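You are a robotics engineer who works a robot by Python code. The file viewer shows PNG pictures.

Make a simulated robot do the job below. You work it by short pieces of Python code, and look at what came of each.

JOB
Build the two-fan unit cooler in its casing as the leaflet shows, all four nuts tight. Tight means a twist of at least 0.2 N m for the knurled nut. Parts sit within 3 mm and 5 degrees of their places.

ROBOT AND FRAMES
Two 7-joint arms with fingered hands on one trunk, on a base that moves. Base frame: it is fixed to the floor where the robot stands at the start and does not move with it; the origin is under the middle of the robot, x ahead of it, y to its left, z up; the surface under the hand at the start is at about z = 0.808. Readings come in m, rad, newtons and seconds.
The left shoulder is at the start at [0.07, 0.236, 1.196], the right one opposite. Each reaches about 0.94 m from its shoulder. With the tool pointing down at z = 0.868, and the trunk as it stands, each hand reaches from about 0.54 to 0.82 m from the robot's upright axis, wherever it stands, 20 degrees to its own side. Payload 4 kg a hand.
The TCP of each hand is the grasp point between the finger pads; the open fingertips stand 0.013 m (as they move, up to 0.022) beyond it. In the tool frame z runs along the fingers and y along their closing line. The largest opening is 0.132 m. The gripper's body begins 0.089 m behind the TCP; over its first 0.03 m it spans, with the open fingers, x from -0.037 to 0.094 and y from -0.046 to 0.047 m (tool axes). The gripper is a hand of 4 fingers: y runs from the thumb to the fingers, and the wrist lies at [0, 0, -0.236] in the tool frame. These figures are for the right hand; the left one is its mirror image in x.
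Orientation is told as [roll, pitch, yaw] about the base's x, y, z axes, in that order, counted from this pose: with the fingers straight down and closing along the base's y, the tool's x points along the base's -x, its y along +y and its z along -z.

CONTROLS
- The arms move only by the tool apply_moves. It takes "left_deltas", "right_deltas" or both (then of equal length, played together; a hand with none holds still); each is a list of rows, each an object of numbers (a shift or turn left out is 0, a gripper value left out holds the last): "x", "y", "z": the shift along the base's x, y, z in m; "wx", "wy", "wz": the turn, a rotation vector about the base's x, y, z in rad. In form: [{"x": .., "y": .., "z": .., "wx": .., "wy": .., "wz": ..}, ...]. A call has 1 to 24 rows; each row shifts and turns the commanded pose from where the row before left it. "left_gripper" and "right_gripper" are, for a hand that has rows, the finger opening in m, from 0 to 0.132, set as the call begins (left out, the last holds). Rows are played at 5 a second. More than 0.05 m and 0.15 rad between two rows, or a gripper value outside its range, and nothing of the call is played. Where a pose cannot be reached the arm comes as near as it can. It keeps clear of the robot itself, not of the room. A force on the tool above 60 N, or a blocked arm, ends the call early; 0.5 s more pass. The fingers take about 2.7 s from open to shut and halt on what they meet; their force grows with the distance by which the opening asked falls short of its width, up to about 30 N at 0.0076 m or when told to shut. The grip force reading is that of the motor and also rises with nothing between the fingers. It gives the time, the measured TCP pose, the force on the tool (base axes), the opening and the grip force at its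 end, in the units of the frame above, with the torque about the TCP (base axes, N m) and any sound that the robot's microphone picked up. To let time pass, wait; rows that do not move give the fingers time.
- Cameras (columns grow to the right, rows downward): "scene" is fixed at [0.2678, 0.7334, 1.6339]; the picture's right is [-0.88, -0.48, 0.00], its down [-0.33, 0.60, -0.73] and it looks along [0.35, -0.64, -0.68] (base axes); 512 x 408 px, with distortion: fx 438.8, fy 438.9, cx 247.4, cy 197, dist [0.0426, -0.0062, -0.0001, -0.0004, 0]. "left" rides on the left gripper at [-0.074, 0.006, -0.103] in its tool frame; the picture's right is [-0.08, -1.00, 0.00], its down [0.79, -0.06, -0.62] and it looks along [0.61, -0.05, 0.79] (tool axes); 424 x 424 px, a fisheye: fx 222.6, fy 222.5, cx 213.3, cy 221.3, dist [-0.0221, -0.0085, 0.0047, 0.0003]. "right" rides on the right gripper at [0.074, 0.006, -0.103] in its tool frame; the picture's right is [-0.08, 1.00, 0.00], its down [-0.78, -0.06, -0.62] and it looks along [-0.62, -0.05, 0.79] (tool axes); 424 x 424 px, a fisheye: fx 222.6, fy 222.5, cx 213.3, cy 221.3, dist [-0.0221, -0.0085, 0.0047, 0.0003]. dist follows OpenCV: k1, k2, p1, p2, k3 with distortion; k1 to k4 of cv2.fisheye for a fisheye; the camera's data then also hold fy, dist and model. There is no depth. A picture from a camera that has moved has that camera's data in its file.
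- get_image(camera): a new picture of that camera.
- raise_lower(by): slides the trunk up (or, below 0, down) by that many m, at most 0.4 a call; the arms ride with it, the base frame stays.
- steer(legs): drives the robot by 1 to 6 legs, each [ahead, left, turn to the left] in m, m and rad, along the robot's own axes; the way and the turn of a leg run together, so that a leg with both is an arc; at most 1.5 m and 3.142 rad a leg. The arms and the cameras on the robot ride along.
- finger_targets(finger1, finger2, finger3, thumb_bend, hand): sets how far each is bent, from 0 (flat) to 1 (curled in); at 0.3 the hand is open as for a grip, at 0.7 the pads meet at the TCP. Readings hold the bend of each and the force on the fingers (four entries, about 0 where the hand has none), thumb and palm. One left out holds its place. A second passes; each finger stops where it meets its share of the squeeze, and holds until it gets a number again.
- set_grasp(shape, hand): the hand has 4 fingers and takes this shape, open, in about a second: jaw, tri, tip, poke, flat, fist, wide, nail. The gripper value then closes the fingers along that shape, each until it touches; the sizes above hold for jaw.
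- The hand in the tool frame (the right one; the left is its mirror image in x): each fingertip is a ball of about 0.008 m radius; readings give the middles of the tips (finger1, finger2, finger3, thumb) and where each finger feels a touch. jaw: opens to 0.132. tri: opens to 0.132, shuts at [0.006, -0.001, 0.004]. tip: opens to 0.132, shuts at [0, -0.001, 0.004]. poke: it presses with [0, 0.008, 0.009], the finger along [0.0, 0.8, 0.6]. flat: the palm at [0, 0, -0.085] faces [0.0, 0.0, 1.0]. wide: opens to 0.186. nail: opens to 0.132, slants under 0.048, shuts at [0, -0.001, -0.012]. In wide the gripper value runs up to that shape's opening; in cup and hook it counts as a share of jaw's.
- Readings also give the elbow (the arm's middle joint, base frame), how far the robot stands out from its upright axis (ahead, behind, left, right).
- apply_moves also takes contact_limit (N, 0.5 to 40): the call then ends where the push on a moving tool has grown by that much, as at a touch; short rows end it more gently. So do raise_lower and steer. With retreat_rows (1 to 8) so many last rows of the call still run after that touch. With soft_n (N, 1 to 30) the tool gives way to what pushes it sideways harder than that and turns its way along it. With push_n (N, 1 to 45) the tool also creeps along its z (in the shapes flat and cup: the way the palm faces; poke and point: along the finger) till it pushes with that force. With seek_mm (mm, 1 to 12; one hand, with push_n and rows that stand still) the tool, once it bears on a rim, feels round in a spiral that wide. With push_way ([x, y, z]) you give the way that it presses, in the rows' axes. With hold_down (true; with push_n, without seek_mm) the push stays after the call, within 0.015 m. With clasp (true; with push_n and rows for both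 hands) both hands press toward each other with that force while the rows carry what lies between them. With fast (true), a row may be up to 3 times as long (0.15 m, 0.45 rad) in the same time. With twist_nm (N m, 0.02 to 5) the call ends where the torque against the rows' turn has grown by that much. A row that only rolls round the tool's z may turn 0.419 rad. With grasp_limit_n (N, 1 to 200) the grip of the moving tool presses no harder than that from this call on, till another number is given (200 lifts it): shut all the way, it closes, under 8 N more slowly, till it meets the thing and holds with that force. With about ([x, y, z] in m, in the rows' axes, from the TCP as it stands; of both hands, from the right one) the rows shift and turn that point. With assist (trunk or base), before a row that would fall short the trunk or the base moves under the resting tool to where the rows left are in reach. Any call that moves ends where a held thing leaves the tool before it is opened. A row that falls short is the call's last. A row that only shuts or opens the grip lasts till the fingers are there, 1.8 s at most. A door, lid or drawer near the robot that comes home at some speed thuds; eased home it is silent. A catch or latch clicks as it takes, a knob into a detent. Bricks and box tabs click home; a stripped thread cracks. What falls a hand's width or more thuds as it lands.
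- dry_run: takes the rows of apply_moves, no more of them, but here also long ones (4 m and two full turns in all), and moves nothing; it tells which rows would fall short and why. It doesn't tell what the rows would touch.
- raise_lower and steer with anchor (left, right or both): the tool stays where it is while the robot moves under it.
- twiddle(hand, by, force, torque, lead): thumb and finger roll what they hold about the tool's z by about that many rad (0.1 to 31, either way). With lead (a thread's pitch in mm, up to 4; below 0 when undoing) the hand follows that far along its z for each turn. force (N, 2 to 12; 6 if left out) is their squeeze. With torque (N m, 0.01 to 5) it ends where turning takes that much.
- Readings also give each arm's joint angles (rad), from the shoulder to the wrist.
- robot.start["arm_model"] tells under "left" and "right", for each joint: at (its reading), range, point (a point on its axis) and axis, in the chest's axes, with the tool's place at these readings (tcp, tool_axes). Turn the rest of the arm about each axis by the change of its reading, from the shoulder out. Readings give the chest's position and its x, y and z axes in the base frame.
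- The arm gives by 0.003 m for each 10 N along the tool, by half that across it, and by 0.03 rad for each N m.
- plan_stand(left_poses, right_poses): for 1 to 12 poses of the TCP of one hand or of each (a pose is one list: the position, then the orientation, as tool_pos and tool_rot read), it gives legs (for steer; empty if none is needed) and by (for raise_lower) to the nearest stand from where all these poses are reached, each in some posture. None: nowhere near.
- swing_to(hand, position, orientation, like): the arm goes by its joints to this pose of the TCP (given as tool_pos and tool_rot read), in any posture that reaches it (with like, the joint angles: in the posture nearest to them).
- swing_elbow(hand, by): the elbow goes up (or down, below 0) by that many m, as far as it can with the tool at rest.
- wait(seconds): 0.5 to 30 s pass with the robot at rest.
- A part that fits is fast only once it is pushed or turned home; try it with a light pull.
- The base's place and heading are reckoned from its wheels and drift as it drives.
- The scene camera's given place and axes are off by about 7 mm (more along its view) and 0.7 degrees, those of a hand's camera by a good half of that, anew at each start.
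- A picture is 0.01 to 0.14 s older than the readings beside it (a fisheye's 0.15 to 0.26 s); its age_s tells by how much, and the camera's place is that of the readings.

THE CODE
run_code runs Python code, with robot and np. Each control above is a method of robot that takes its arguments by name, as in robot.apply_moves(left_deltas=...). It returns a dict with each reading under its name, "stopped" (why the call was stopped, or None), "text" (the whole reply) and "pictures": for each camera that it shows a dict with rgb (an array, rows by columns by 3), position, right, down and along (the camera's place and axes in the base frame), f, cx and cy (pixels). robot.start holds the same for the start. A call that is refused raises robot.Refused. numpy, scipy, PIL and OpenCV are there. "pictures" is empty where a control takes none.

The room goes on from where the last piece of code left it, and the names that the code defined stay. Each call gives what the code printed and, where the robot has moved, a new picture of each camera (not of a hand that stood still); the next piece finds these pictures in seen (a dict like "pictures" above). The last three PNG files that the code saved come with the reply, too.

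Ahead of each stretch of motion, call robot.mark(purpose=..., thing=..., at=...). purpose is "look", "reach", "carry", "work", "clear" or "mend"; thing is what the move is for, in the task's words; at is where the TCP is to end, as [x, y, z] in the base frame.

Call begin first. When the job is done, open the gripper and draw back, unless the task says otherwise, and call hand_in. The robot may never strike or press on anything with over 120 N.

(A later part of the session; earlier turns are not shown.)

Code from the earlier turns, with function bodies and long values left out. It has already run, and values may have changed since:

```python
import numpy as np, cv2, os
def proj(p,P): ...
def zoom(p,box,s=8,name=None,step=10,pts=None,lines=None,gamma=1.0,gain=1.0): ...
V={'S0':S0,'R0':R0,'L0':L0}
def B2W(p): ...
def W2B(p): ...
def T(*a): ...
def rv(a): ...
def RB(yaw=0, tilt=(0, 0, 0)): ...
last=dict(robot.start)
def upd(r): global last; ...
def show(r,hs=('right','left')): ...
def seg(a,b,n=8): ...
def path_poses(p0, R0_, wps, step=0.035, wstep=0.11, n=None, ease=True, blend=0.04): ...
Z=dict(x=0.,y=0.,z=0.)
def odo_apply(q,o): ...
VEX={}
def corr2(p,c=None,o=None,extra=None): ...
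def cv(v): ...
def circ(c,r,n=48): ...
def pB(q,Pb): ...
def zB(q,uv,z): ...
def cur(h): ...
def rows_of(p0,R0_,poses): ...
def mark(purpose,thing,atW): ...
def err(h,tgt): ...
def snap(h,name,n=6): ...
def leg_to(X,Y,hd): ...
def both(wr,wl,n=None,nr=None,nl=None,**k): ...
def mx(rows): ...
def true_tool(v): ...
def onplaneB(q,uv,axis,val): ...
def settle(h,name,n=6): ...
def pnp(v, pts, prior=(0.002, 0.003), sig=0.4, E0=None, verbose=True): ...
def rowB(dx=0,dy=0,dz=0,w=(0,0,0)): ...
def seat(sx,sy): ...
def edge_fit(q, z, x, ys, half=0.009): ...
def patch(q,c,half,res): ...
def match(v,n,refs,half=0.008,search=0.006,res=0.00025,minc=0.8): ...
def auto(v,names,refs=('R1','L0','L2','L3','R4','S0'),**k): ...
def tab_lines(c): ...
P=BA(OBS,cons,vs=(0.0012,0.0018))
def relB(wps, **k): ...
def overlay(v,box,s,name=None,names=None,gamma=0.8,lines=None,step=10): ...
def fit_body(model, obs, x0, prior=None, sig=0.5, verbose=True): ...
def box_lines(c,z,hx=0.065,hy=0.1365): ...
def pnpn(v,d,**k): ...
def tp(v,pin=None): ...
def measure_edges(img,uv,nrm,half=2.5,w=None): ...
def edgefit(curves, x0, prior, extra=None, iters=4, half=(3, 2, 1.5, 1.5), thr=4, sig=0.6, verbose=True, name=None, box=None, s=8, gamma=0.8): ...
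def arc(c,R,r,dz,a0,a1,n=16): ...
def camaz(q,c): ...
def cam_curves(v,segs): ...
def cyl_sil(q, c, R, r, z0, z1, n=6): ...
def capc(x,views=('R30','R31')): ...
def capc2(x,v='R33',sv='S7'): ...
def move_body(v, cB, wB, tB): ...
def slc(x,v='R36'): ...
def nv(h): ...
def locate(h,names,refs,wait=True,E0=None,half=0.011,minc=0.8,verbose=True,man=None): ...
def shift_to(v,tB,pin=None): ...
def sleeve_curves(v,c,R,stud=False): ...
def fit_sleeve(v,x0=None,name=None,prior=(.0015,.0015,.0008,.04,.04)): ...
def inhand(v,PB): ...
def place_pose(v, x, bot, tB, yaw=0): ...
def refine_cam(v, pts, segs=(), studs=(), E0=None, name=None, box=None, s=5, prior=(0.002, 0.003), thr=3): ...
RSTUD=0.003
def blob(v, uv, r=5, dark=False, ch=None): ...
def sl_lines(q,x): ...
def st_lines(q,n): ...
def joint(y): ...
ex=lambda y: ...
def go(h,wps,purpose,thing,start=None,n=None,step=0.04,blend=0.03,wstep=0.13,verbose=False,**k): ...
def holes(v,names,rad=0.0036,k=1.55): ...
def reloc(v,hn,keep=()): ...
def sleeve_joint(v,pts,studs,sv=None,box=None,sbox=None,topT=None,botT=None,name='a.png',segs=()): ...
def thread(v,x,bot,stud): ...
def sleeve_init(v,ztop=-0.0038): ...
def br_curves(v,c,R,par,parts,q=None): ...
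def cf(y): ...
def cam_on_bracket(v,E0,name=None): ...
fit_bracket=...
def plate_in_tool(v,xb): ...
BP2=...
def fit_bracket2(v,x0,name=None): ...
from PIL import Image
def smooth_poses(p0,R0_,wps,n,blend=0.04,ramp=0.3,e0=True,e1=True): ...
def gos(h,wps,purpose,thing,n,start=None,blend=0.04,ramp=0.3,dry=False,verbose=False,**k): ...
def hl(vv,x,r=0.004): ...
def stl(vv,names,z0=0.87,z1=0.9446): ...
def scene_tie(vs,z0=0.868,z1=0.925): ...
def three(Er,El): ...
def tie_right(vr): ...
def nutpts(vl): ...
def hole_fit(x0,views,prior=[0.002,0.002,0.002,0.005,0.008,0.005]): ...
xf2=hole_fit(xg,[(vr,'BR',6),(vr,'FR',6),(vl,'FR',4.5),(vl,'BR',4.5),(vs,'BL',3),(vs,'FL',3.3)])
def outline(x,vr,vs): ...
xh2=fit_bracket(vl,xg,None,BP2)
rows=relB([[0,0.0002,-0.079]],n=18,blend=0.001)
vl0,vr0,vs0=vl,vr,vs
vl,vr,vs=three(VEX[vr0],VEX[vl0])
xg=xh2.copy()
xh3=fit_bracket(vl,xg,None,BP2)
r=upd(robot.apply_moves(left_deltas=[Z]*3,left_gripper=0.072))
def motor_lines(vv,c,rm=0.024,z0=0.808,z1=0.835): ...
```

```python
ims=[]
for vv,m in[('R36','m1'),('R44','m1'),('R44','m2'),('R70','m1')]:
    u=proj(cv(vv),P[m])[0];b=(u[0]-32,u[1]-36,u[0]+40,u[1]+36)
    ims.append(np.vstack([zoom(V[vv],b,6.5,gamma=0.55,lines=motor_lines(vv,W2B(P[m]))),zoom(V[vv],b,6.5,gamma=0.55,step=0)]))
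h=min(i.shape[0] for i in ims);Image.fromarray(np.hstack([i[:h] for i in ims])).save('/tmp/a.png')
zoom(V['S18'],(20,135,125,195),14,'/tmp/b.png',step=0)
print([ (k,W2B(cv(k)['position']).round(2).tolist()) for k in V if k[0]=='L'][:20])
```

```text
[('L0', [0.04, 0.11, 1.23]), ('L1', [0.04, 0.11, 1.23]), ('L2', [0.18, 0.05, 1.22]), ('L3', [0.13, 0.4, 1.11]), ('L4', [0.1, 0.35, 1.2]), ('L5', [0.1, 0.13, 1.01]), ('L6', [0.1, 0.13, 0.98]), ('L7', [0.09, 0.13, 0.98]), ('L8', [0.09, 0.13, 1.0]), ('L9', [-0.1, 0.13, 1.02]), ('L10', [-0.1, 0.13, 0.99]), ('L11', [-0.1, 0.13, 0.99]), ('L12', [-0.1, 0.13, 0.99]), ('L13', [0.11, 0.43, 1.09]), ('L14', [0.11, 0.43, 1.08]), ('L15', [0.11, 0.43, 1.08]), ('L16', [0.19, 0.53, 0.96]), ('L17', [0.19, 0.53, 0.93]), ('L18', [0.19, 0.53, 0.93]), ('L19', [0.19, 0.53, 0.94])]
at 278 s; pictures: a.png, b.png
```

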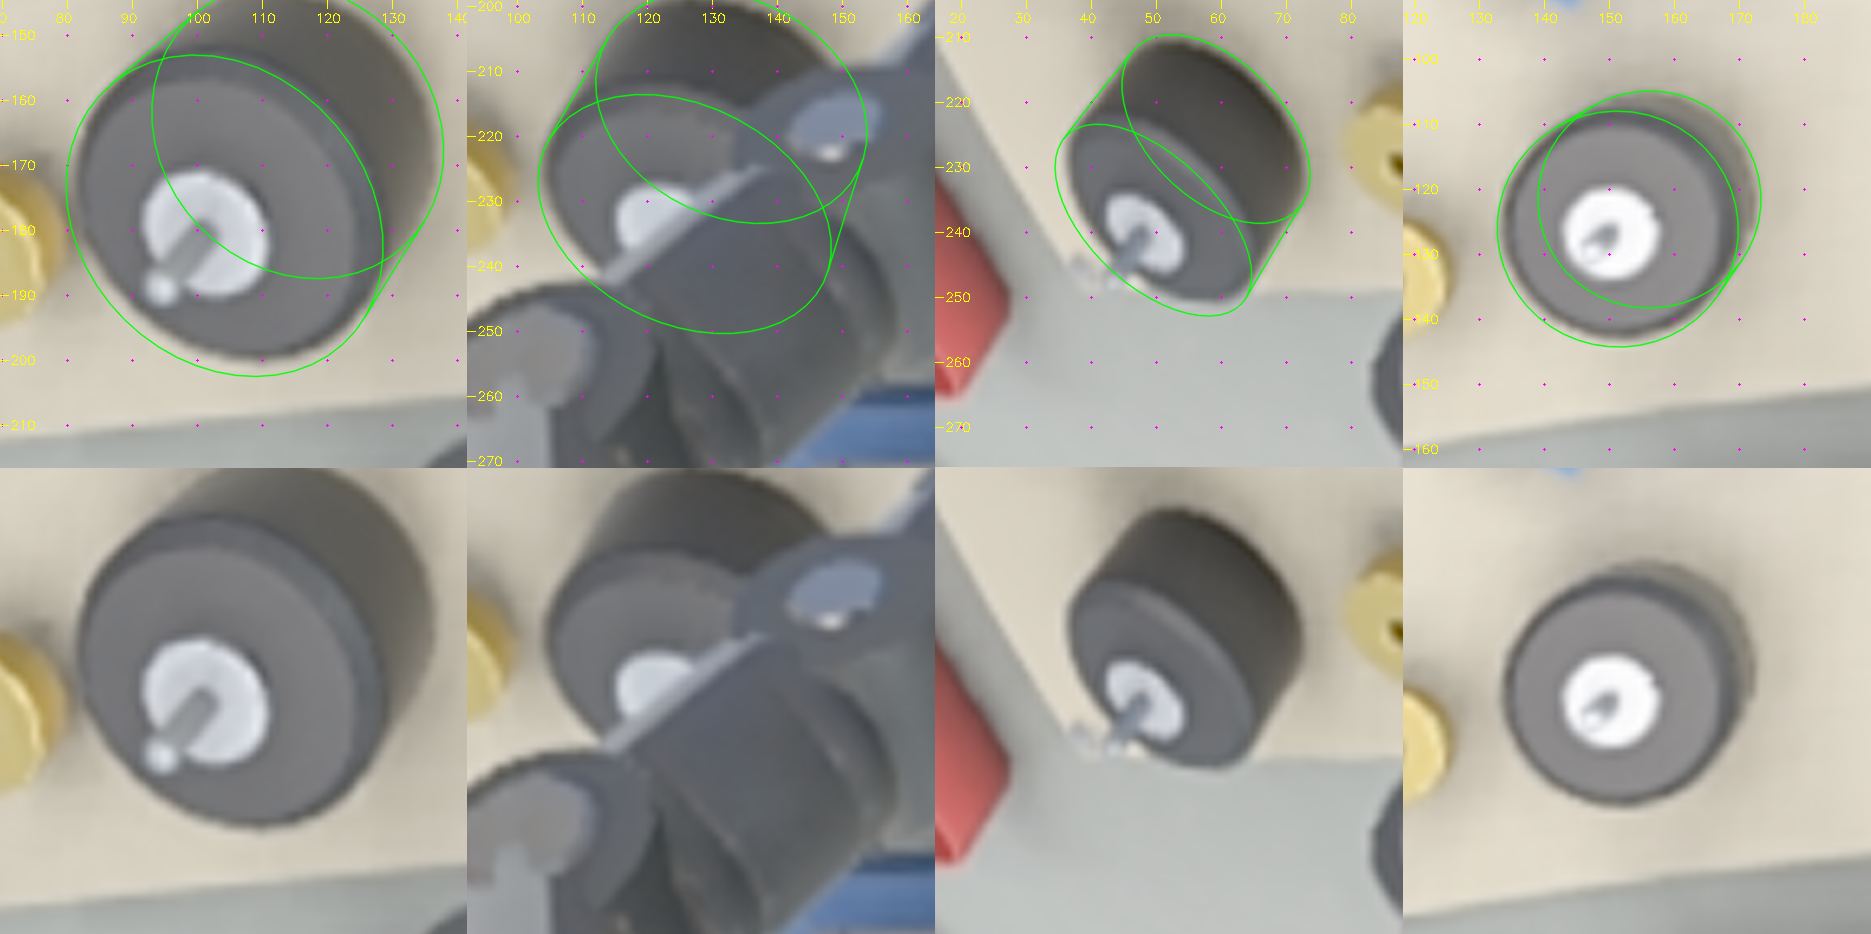

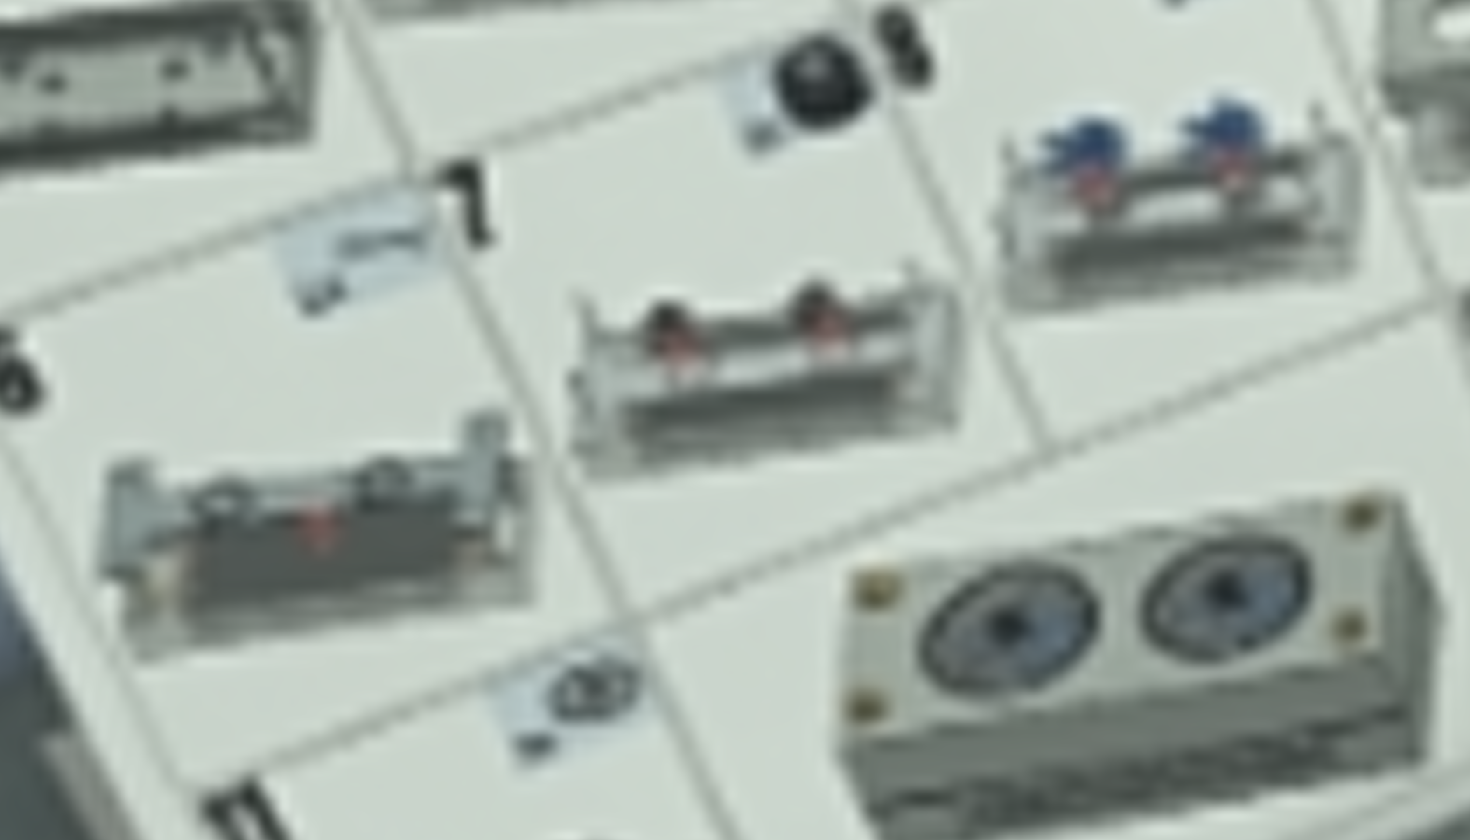

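```python
def azB(vv,c):
    d=W2B(cv(vv)['position'])-np.asarray(c);return np.degrees(np.arctan2(d[1],d[0]))
def mot_curves(vv,c,R,mp,parts='stbhf',q=None):
    # c: centre of the motor's foot; mp: r, side top, top r, top z, disc r
    q=cv(vv) if q is None else q;r_,zs,rt,zt,rh=mp[:5];d=R.T@(W2B(q['position'])-c);a=np.degrees(np.arctan2(d[1],d[0]));o=[]
    if 's' in parts: o+=[(vv,pB(q,l)) for l in cyl_sil(q,c,R,r_,0.004,zs-0.003,6)]
    if 't' in parts: o+=[(vv,pB(q,arc(c,R,rt,zt,a-80,a+80,16)))]
    if 'c' in parts: o+=[(vv,pB(q,arc(c,R,r_,zs,a-50,a+50,12)))]
    if 'b' in parts: o+=[(vv,pB(q,arc(c,R,r_,0,a-55,a+55,12)))]
    if 'h' in parts: o+=[(vv,pB(q,arc(c,R,rh,zt+0.0005,a-140,a+140,20)))]
    if 'f' in parts: o+=[(vv,pB(q,arc(c,R,rt,zt,a+140,a+220,10)))]
    if 'F' in parts: o+=[(vv,pB(q,arc(c,R,r_,zs,a+110,a+250,14)))]
    return o
I3=np.eye(3)
def mc(x):
    c1=np.array([x[0],x[1],0.808]);c2=np.array([x[2],x[3],0.808]);mp=x[4:]
    return mot_curves('R36',c1,I3,mp,'stcbhf')+mot_curves('R70',c1,I3,mp,'tbhF')+mot_curves('R44',c2,I3,mp,'stcbh')+mot_curves('R70',c2,I3,mp,'sbh')
x=edgefit(mc,[0.0829,-0.2987,0.1955,-0.2955,0.023,0.026,0.0205,0.029,0.009],[0.001]*4+[0.002]*5,half=(2,1.5,1.2,1.2),thr=2,name='/tmp/a.png',box={'R36':(70,135,145,210),'R70':(55,95,180,170),'R44':(25,200,85,260)},s=7,gamma=0.55)
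MP=x[4:].copy();M1=np.array([x[0],x[1],0.808]);M2=np.array([x[2],x[3],0.808])
T(('R36',(94.6,189.0)),('R70',(147.0,129.6))) if False else None
for z in(0.852,0.856,0.86): print(z,pB(cv('R36'),np.array([[M1[0],M1[1],z]])).round(1))
```

```text
x [  83.6 -298.7  196.  -295.3   23.5   23.6   21.1   27.7    9. ] sd [0.1 0.1 0.2 0.2 0.1 0.3 0.1 0.2 0.1]
 per curve (n,mean,rms) [(6, 0.26, 0.27), (6, -0.2, 0.24), (16, -0.06, 0.39), (12, -0.06, 0.65), (12, -0.17, 0.22), (20, -0.08, 0.67), (10, -0.59, 0.63), (16, 0.13, 0.4), (12, 0.27, 0.31), (20, 0.04, 0.13), (14, -0.14, 0.19), (6, 0.06, 0.06), (6, -0.08, 0.11), (16, 0.69, 0.85), (12, 0.09, 0.13), (12, -0.18, 0.22), (20, 0.01, 0.41), (6, 0.04, 0.14), (6, 0.03, 0.1), (12, -0.02, 0.13), (20, 0.09, 0.19)]
0.852 [[ 93.9 189.5]]
0.856 [[ 91.8 192.1]]
0.86 [[ 89.7 194.8]]
at 278 s; pictures: a.png
```

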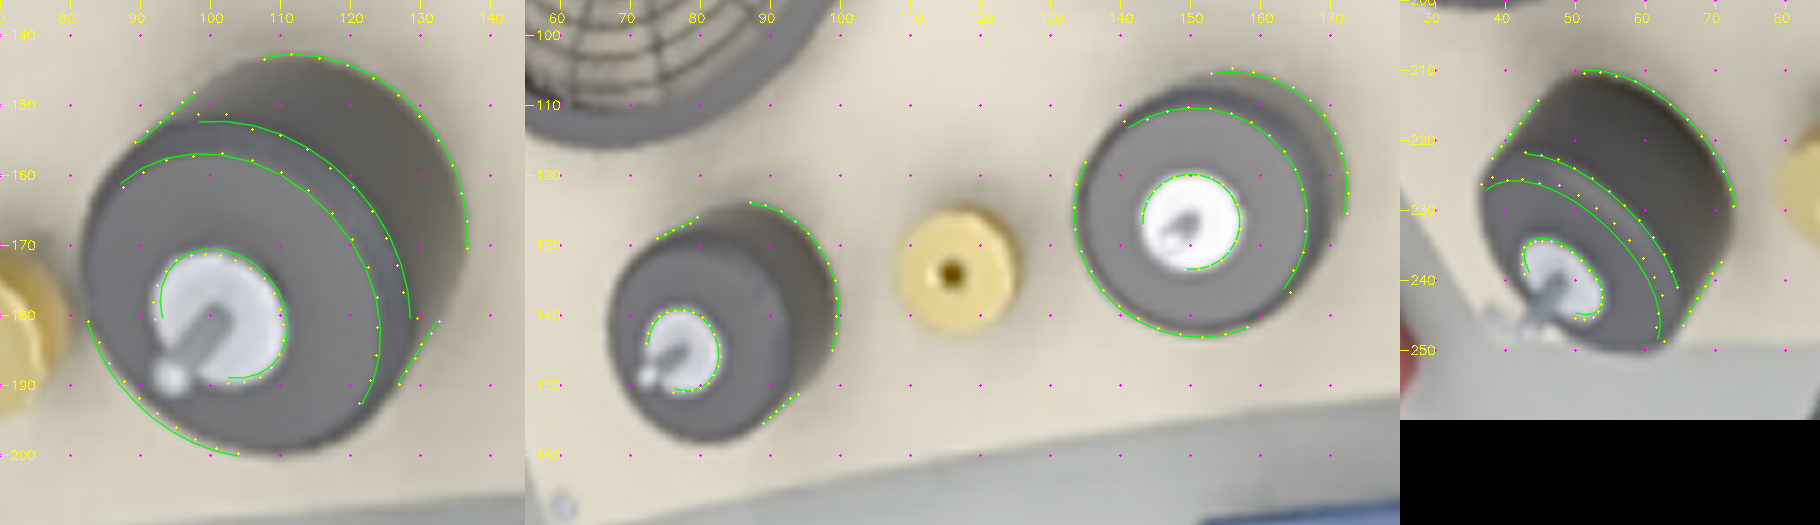

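```python
P['m1']=B2W(M1+[0,0,0.029]);P['m2']=B2W(M2+[0,0,0.029])
PJ=np.array([0,-0.001,0.0045])
Rj=RB(90)
def tcp_for(cB,R,pin): return B2W(np.asarray(cB,float))-R@pin
g1_=tcp_for(M1+[0,0,0.0195],Rj,PJ)
pl,Rl=cur('left');bl=W2B(pl)
wl=[(B2W(bl+[0.003,0,0.02]),Rl),(B2W(np.array([0,0.03,0.95])),Rl),(B2W(np.array([0,0.10,0.99])),RB(90)),(B2W(np.array([0.005,0.456,0.99])),RB(90))]
mark('reach','motor',g1_)
r=upd(robot.set_grasp(shape='jaw',hand='right'))
pr,Rr=true_tool(vr)
a=path_poses(pr,Rr,[(g1_+[0,0,0.07],Rj),(g1_+[0,0,0.0],Rj)],n=16,blend=0.03)
b=path_poses(pl,Rl,wl,n=18,blend=0.02,step=0.04);a+=[a[-1]]*2
ra,rb_=rows_of(pr,Rr,a),rows_of(pl,Rl,b);print(mx(ra),mx(rb_));print(np.array([W2B(x_[0]) for x_ in b]).round(3))
d=robot.dry_run(right_deltas=ra,left_deltas=rb_)['text'];print(d)
```

```text
(18, np.float64(0.0128), np.float64(0.001)) (18, np.float64(0.0311), np.float64(0.012))
[[-0.006  0.003  0.887]
 [-0.003  0.014  0.916]
 [-0.001  0.028  0.943]
 [-0.     0.051  0.962]
 [-0.     0.078  0.977]
 [ 0.     0.106  0.989]
 [ 0.001  0.137  0.99 ]
 [ 0.001  0.168  0.99 ]
 [ 0.001  0.199  0.99 ]
 [ 0.002  0.23   0.99 ]
 [ 0.002  0.261  0.99 ]
 [ 0.003  0.293  0.99 ]
 [ 0.003  0.324  0.99 ]
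 [ 0.004  0.355  0.99 ]
 [ 0.004  0.386  0.99 ]
 [ 0.004  0.417  0.99 ]
 [ 0.005  0.442  0.99 ]
 [ 0.005  0.456  0.99 ]]
every row is in reach
left fingertips at the last pose, as now bent (base frame): [[0.644, 0.306, 0.981], [0.635, 0.285, 0.981], [0.625, 0.264, 0.981], [0.716, 0.248, 0.984]]
right fingertips at the last pose, as now bent (base frame): [[0.36, -0.441, 0.828], [0.371, -0.421, 0.827], [0.379, -0.4, 0.828], [0.503, -0.481, 0.828]]
at 279 s; pictures: scene, right
```

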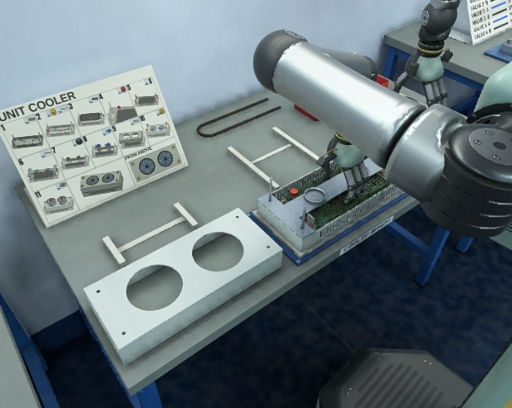

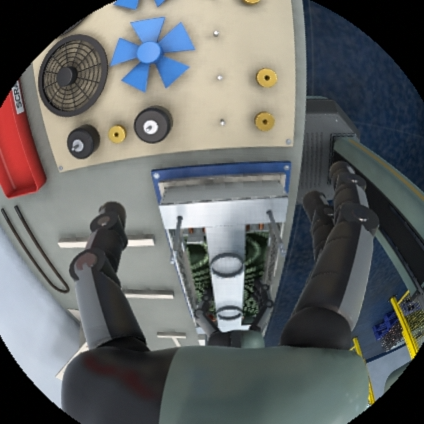

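```python
r=upd(robot.apply_moves(right_deltas=ra,left_deltas=rb_,right_gripper=0.060,left_gripper=0.072));show(r)
v=locate('right',['n1','n2','n4','m1','m2','bdFL','bdBL','bsFR','bsBR','f1','g1'],refs=('R36','R44','R51','R67'),E0=VEX['R67'])
def fit_motor(v,x0,parts='stbh',name=None,prior=[.002]*3+[.02]*3,box=(120,110,300,290),half=(3,2,1.5,1.2)):
    x=edgefit(lambda x:mot_curves(v,x[:3],rv(x[3:]),MP,parts),x0,prior,half=half,thr=2,name=name,box={v:box},s=6,gamma=0.6)
    print('motor foot',x[:3].round(4),np.degrees(x[3:]).round(2),'in tool',inhand(v,x[:3]).round(4),'top',inhand(v,x[:3]+rv(x[3:])@[0,0,0.028]).round(4));return x
xm=fit_motor(v,np.r_[M1,0,0,0],'tcbhf','/tmp/a.png',prior=[.002,.002,.0005,.002,.002,.002])
tp(v,PJ)
```

```text
t 284.1 stopped: None
  right B [ 0.0856 -0.2972  0.8342] rpyB [-0.04 -0.04 90.17] F [-1.1, -0.4, 0.6] T [-0.04, -0.02, -0.03] open 0.0597 gf 0.1
     q [1.649, 0.963, -2.129, 1.724, -1.073, -0.03, -0.728] bend [0.52, 0.52, 0.52, 0.52] ff [0.0, 0.0, 0.0, 0.0, 0.7, 0.0]
  left B [0.0046 0.4552 0.9872] rpyB [ 0.2   0.07 89.93] F [-0.1, -0.3, 0.2] T [-0.02, -0.01, 0.01] open 0.0723 gf 0.1
     q [2.068, 1.08, -2.185, 1.817, -1.353, 0.182, -0.991] bend [0.48, 0.48, 0.48, 0.48] ff [0.1, 0.0, 0.1, 0.0, 0.1, 0.0]
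  | right_touch: [-, -, -, [-0.0057, -0.0446, 0.0144]] | left joints allow a turn about the tool's z of: [2.094, -4.014] | right joints allow a turn about the tool's z of: [3.84, -2.269]
R71 pnp [-2.7  0.7 -1.5 -1.8  0.3 -1.7] sd [0.4 0.3 0.3 2.5 1.8 1.3] res [[0.2, -0.1], [-0.4, 0.1], [-0.2, 0.1], [-0.2, -0.5], [0.3, 0.6], [0.0, 0.8], [0.5, -0.6]]
  used ['n1', 'n2', 'm1', 'm2', 'bdFL', 'bdBL', 'bsBR']
R71 pinch B [ 0.0838 -0.2986  0.8278] rpy [-0.02  0.07 90.08]
x [  83.7 -298.5  807.4   -1.2   -0.2    0. ] sd [0.1 0.3 0.5 2.4 2.  2. ]
 per curve (n,mean,rms) [(16, -0.22, 0.51), (12, 0.46, 0.8), (12, 0.05, 0.42), (17, -0.04, 0.89), (9, -0.62, 0.64)]
motor foot [ 0.0837 -0.2985  0.8074] [-0.07 -0.01  0.  ] in tool [ 0.0006 -0.0007  0.0249] top [ 0.0006 -0.0007 -0.0031]
R71 pinch B [ 0.084  -0.2979  0.8278] rpy [-0.02  0.07 90.08]
at 285 s; pictures: scene, right, left, a.png
```

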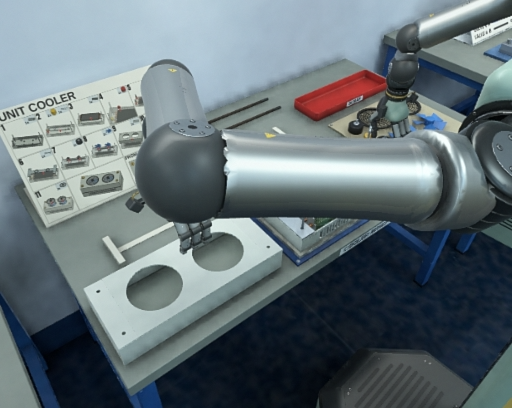

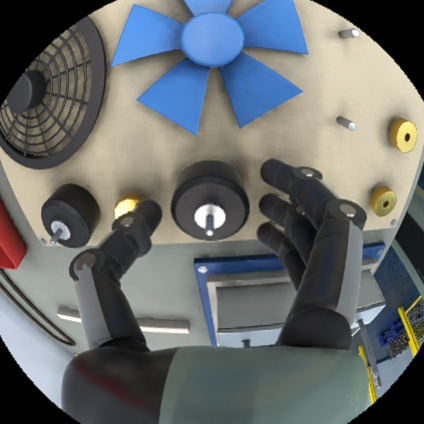

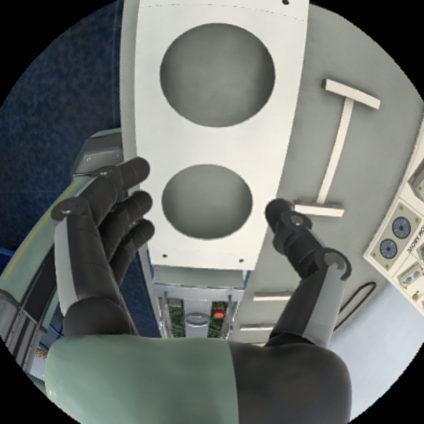

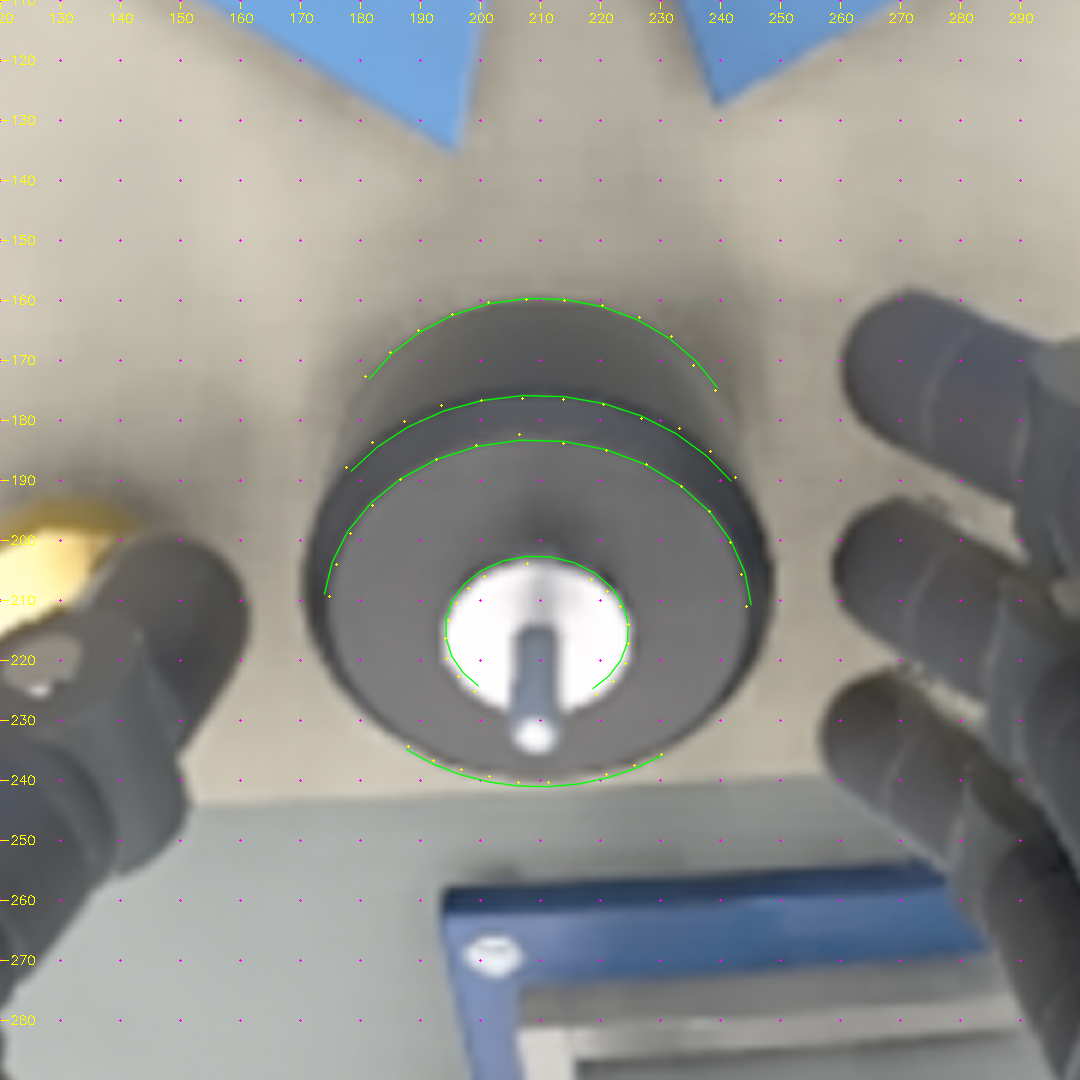

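```python
r=upd(robot.apply_moves(right_deltas=[Z]*2,right_gripper=0.0,grasp_limit_n=20));show(r,('right',))
v0=v;v=nv('right');settle('right',v);show(last,('right',));VEX[v]=VEX[v0].copy()
print(last['right_fingertips'])
xm=fit_motor(v,xm,'tcbhf','/tmp/a.png',prior=[.002,.002,.001,.02,.02,.002])
```

```text
t 286.4 stopped: None
  right B [ 0.0852 -0.2973  0.8339] rpyB [ 0.03 -0.02 90.17] F [0.0, 0.6, -0.6] T [-0.02, -0.04, 0.02] open 0.0395 gf 0.7
     q [1.649, 0.962, -2.129, 1.724, -1.073, -0.03, -0.728] bend [0.62, 0.56, 0.63, 0.56] ff [0.8, 0.0, 0.5, 0.0, 0.5, 0.1]
  | left_mean force: [0.08, 0.08, 0.13] | right_mean force: [-0.01, -0.04, 0.07] | right_touch: [[0.0166, 0.0171, 0.0057], -, [-0.0163, 0.0158, 0.0055], [0.0, -0.0238, 0.0046]] | right joints allow a turn about the tool's z of: [3.84, -2.269]
t 286.9 stopped: None
  right B [ 0.0865 -0.2964  0.8322] rpyB [ 0.11  0.04 90.16] F [0.1, 0.2, 0.6] T [0.04, 0.01, 0.0] open 0.038 gf 13.8
     q [1.649, 0.962, -2.129, 1.723, -1.072, -0.03, -0.728] bend [0.63, 0.57, 0.64, 0.56] ff [4.0, 3.5, 3.6, 0.1, 11.2, 0.0]
  | left_mean force: [-0.05, 0.34, -0.14] | right_mean force: [-0.34, 0.62, 0.09] | right_touch: [[0.0181, 0.0158, 0.005], [-0.0002, 0.024, 0.0047], [-0.0185, 0.0152, 0.0055], [0.0, -0.0235, 0.0035]]
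[[0.0229, 0.0196, 0.0056], [-0.0001, 0.0305, 0.0051], [-0.0234, 0.018, 0.0049], [-0.0003, -0.0304, 0.0028]]
x [  85.  -298.   805.9  -17.4   -1.2    0. ] sd [ 0.3  0.3  0.5  6.2 10.7  2. ]
 per curve (n,mean,rms) [(16, -0.05, 0.47), (12, 0.38, 0.68), (11, -0.06, 0.51), (17, -0.05, 0.84), (9, -0.4, 0.43)]
motor foot [ 0.085  -0.298   0.8059] [-1.   -0.07  0.  ] in tool [ 0.0009 -0.0011  0.0247] top [ 0.0005 -0.001  -0.0033]
at 287 s; pictures: scene, right, a.png
```

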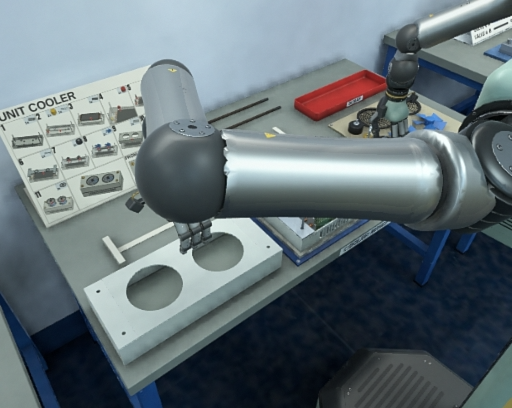

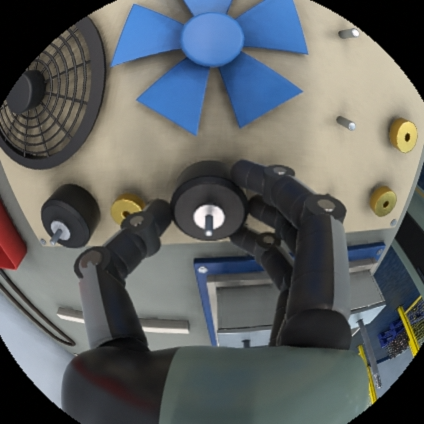

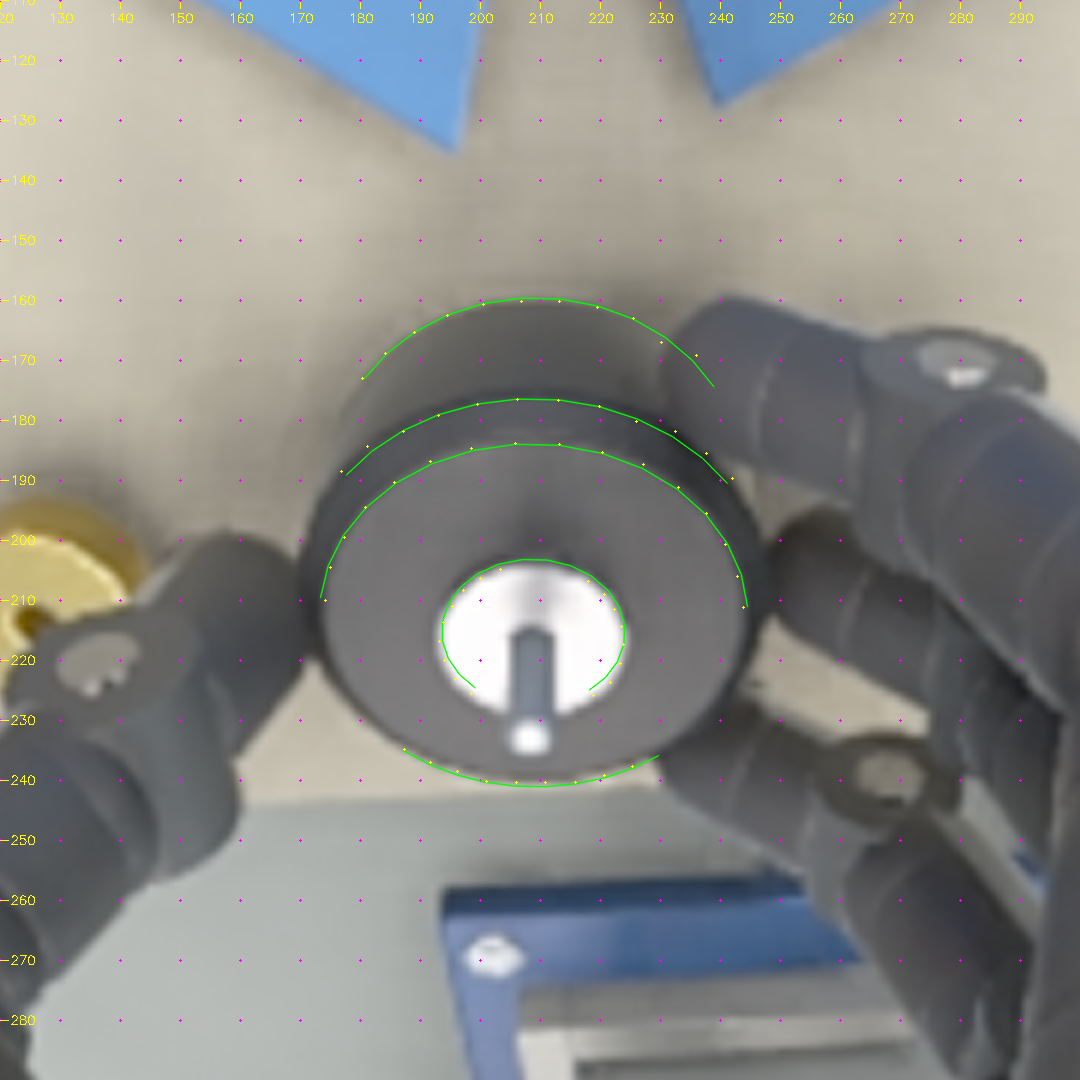

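```python
MH=np.array([0.0006,-0.001,0.0248])   # motor's foot in the tool
def tcpB(cB,pin,R=None):
    R=RB(90) if R is None else R;return (B2W(np.asarray(cB,float))-R@pin,R)
pr,Rr=true_tool('R71')
wps=[(pr+[0,0,0.04],Rr),tcpB([0.05,-0.26,0.955],MH),tcpB([0,-0.12,0.96],MH),tcpB([0,0.0803,0.925],MH),tcpB([-0.001,0.0803,0.880],MH)]
r=gos('right',wps,'carry','motor',21,start=(pr,Rr),blend=0.03,ramp=0.22,verbose=True)
v0=v;v=nv('right');settle('right',v);show(last,('right',));VEX[v]=VEX[v0].copy()
XB=np.array([0,0,0.864,0,0,0.])
def ring_lines(v,x=None):
    x=XB if x is None else x;q=cv(v);L=[]
    for s_ in(1,-1):
        c=x[:3]+[0,s_*0.0803,0];L+=[pB(q,circ(c+[0,0,0.007],0.028)),pB(q,circ(c,0.028)),pB(q,circ(c+[0,0,0.007],0.0246))]
        L.append(pB(q,seg(x[:3]+[s_*0.0279,-0.16,0],x[:3]+[s_*0.0279,0.16,0],30)))
    return L
overlay(v,(100,0,330,300),4.5,'/tmp/a.png',names=['stBL','stFL','cap'],lines=ring_lines(v))
```

```text
(21, np.float64(0.0315), np.float64(0.001))
[[ 0.083 -0.298  0.838]
 [ 0.083 -0.298  0.853]
 [ 0.08  -0.295  0.876]
 [ 0.073 -0.287  0.903]
 [ 0.064 -0.277  0.931]
 [ 0.055 -0.266  0.959]
 [ 0.046 -0.248  0.976]
 [ 0.035 -0.221  0.981]
 [ 0.025 -0.192  0.982]
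 [ 0.014 -0.162  0.983]
 [ 0.005 -0.132  0.984]
 [-0.    -0.102  0.981]
 [-0.001 -0.071  0.976]
 [-0.001 -0.04   0.971]
 [-0.001 -0.009  0.966]
 [-0.001  0.022  0.96 ]
 [-0.001  0.053  0.955]
 [-0.001  0.073  0.943]
 [-0.002  0.081  0.925]
 [-0.002  0.081  0.91 ]
 [-0.002  0.081  0.905]]
t 292.1 stopped: None
  right B [-0.0007  0.0808  0.906 ] rpyB [ 0.12  0.09 90.12] F [-0.2, -0.9, -1.2] T [0.0, -0.02, 0.02] open 0.0356 gf 20.1
     q [1.742, 0.079, -1.97, 1.749, -1.161, 0.099, 0.188] bend [0.63, 0.57, 0.64, 0.57] ff [6.6, 6.1, 5.8, 0.1, 16.5, 0.0]
  | right_touch: [[0.0194, 0.0163, 0.0054], [0.0006, 0.0241, 0.0048], [-0.0182, 0.0138, 0.0057], [0.0002, -0.0239, 0.0034]] | right joints allow a turn about the tool's z of: [2.793, -3.491]
t 292.6 stopped: None
  right B [-0.0009  0.0801  0.9056] rpyB [ 0.1   0.08 90.11] F [0.6, 0.0, -2.7] T [0.05, 0.03, -0.01] open 0.0356 gf 19.6
     q [1.742, 0.08, -1.972, 1.751, -1.161, 0.098, 0.188] bend [0.63, 0.57, 0.64, 0.57] ff [6.7, 6.2, 5.7, 0.0, 16.5, 0.0]
  | left_mean force: [-0.07, -0.3, -0.31] | right_mean force: [-0.33, 0.0, -2.19] | right_touch: [[0.02, 0.0154, 0.005], [-0.0002, 0.0243, 0.0048], [-0.0176, 0.0141, 0.0052], [-0.0005, -0.0241, 0.003]]
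at 293 s; pictures: scene, right, a.png
```

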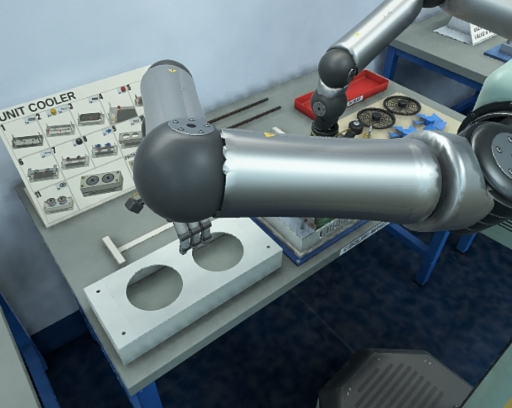

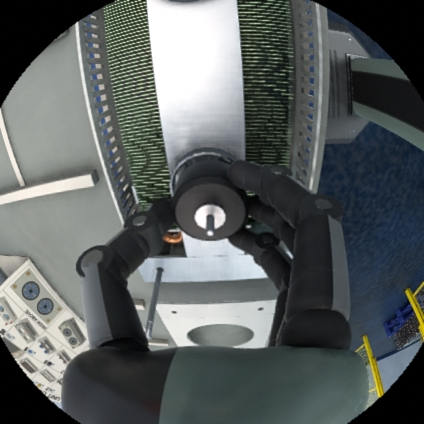

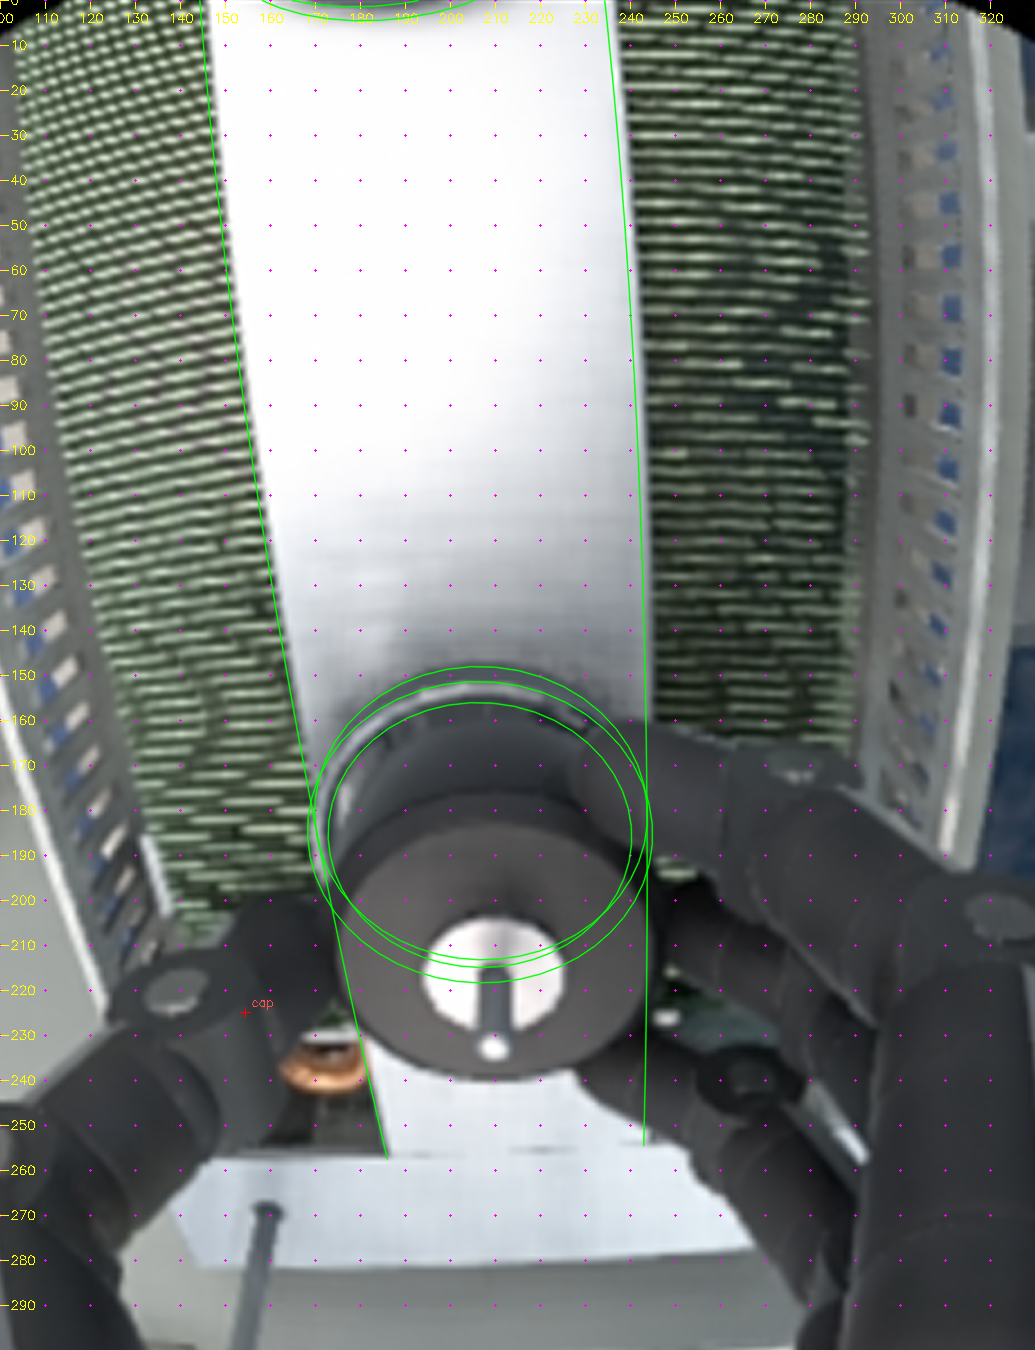

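```python
def cam_on_bracket(v,ry,name=None,E0=None,extra_curves=None,ringarc=(205,320)):
    E0=VEX[v].copy() if E0 is None else E0
    def cur_(e):
        q=corr2(V[v],extra=e);z=0.864;o=[]
        for s_ in(1,-1): o.append((v,pB(q,seg([s_*0.0279,ry-0.12,z],[s_*0.0279,ry-0.035,z],14))))
        o.append((v,pB(q,arc([0,ry,z],I3,0.028,0,235,320,14))))
        o.append((v,pB(q,arc([0,ry,z],I3,0.028,0.007,240,345,14))))
        if ry>0:
            o.append((v,pB(q,seg([-0.06,0.2005,z],[0.05,0.2005,z],12))))
            o.append((v,pB(q,seg([0.033,0.16,z],[0.065,0.16,z],6))))
            o+=[(v,pB(q,l)) for l in cyl_sil(q,np.array([0.0603,0.1787,0]),I3,RSTUD,0.89,0.935,8)]
        if extra_curves: o+=extra_curves(q)
        return o
    e=edgefit(cur_,E0,[0.002]*3+[0.003]*3,half=(3,2,1.5,1.2),thr=3,name=name,box={v:(120,0,300,340)},s=4);VEX[v]=e
cam_on_bracket(v,0.0803,'/tmp/a.png')
p_,R_=true_tool(v);x0=np.r_[W2B(p_+R_@MH),0,0,0]
xm=fit_motor(v,x0,'tchf','/tmp/b.png',prior=[.001,.001,.0007,.015,.015,.002],box=(150,130,270,260))
```

```text
x [ -5.   -3.2  -1.6   5.5 -14.    4.1] sd [0.8 0.5 0.5 2.9 5.4 1.7]
 per curve (n,mean,rms) [(14, 0.13, 0.19), (14, -0.19, 0.35), (14, -0.22, 0.55), (11, -0.0, 0.48), (11, 0.02, 0.27), (6, 0.46, 0.53), (8, 0.03, 0.13), (8, 0.23, 0.29)]
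x [ -2.4  75.8 880.2  -4.7 -14.8  -0. ] sd [ 0.4  0.5  0.5  9.1 13.5  2. ]
 per curve (n,mean,rms) [(16, 0.07, 0.45), (12, 0.19, 0.58), (18, -0.08, 0.83), (10, -0.3, 0.42)]
motor foot [-0.0024  0.0758  0.8802] [-0.27 -0.85 -0.  ] in tool [ 0.0008 -0.0007  0.0247] top [ 0.0004 -0.0005 -0.0033]
at 293 s; pictures: a.png, b.png
```

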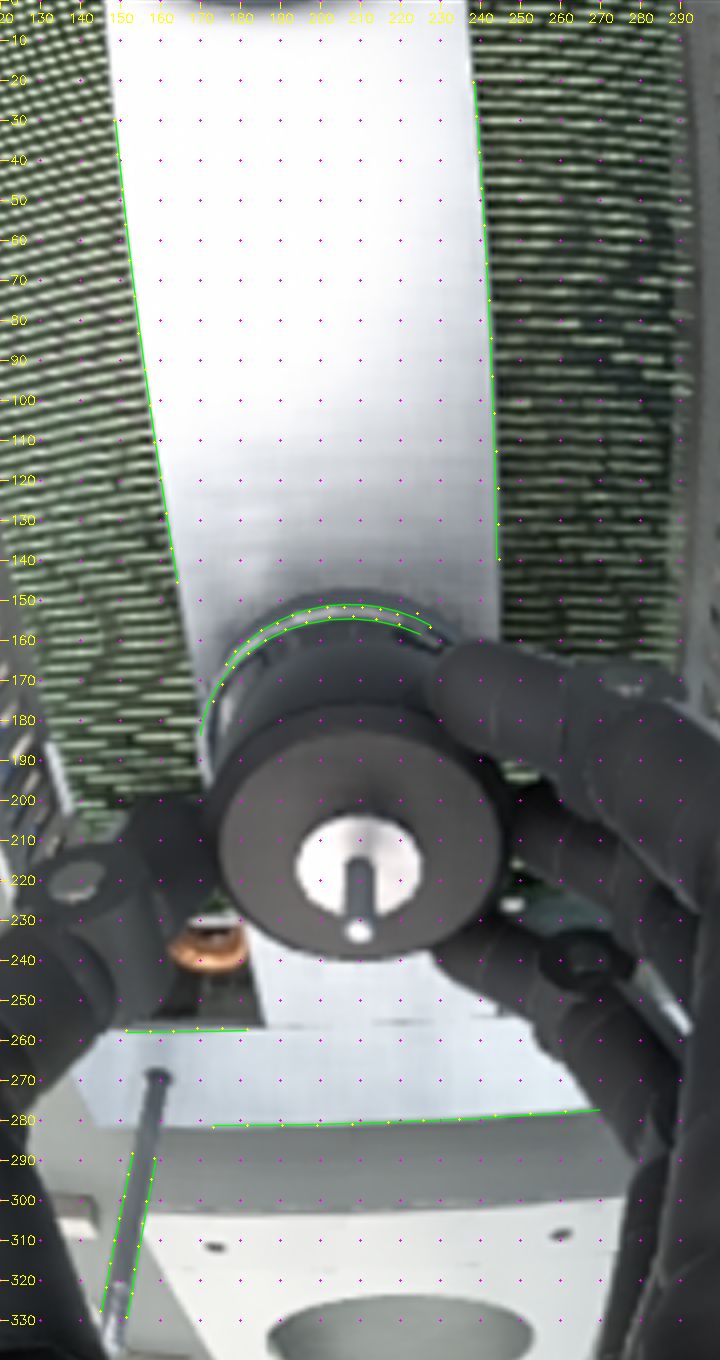

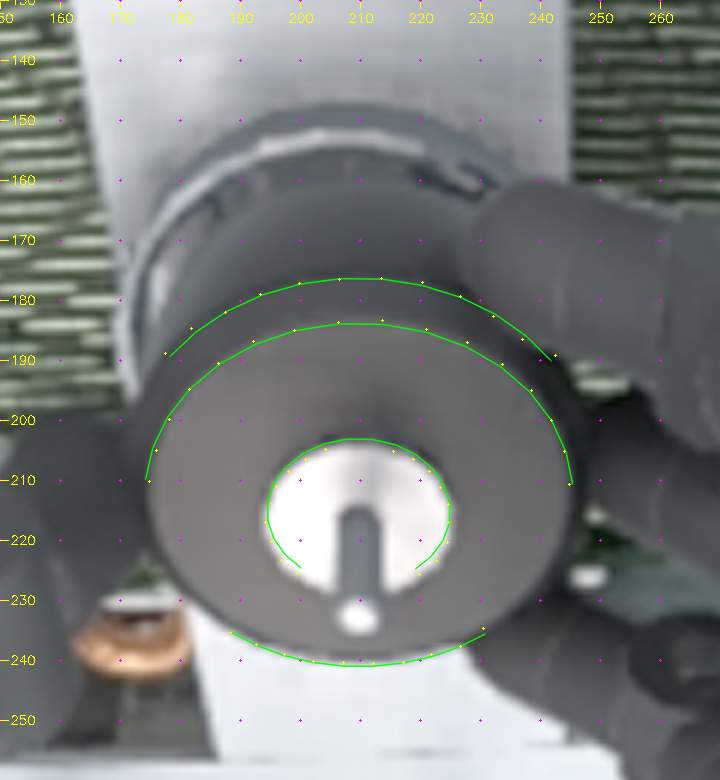

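```python
G=[1/3]*3
def cam_on_bracket(v,ry,name=None,E0=None,extra_curves=None,E1=None,half=(2.5,2,1.5,1.2)):
    E0=VEX[v].copy() if E0 is None else E0
    def cur_(e):
        q=corr2(V[v],extra=e);z=0.864;o=[]
        for s_ in(1,-1): o.append((v,pB(q,seg([s_*0.0279,ry-0.12,z],[s_*0.0279,ry-0.035,z],14))))
        for uv,sg in[(pB(q,arc([0,ry,z],I3,0.028,0,235,325,14)),-1),(pB(q,arc([0,ry,z],I3,0.028,0.007,255,345,14)),1)]:
            if uv[0,0]>uv[-1,0]: uv=uv[::-1]
            o.append((v,uv[::-1],(G,sg)))   # normal points down the picture
        if ry>0:
            o.append((v,pB(q,seg([-0.06,0.2005,z],[0.05,0.2005,z],12))))
            o+=[(v,pB(q,l)) for l in cyl_sil(q,np.array([0.0603,0.1787,0]),I3,RSTUD,0.89,0.935,8)]
        if extra_curves: o+=extra_curves(q)
        return o
    e=edgefit(cur_,E0,[0.002]*3+[0.003]*3,half=half,thr=3,name=name,box={v:(140,100,280,290)},s=7);VEX[v]=e
cam_on_bracket(v,0.0803,'/tmp/a.png',E0=VEX['R71'].copy())
p_,R_=true_tool(v);x0=np.r_[W2B(p_+R_@MH),0,0,0];tp(v,MH)
xm=fit_motor(v,x0,'tchf',None,prior=[.001,.001,.0007,.015,.015,.002],box=(150,130,270,260))
```

```text
x [-1.8  0.5 -1.7 -0.4 -1.5 -0.1] sd [0.5 0.4 0.4 2.  3.  1.2]
 per curve (n,mean,rms) [(14, 0.04, 0.14), (14, -0.01, 0.17), (14, 0.42, 0.45), (13, -0.68, 0.77), (11, 0.04, 0.17), (8, -0.14, 0.17), (8, 0.28, 0.3)]
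R73 pinch B [-0.0015  0.0793  0.8791] rpy [ 0.01  0.07 90.11]
x [ -1.7  79.1 879.1 -12.7 -11.    0. ] sd [ 0.4  0.5  0.5  9.9 12.7  2. ]
 per curve (n,mean,rms) [(16, 0.08, 0.43), (12, 0.16, 0.6), (18, -0.07, 0.84), (10, -0.33, 0.45)]
motor foot [-0.0017  0.0791  0.8791] [-0.73 -0.63  0.  ] in tool [ 0.0007 -0.0008  0.0248] top [ 0.0004 -0.0005 -0.0032]
at 293 s; pictures: a.png
```

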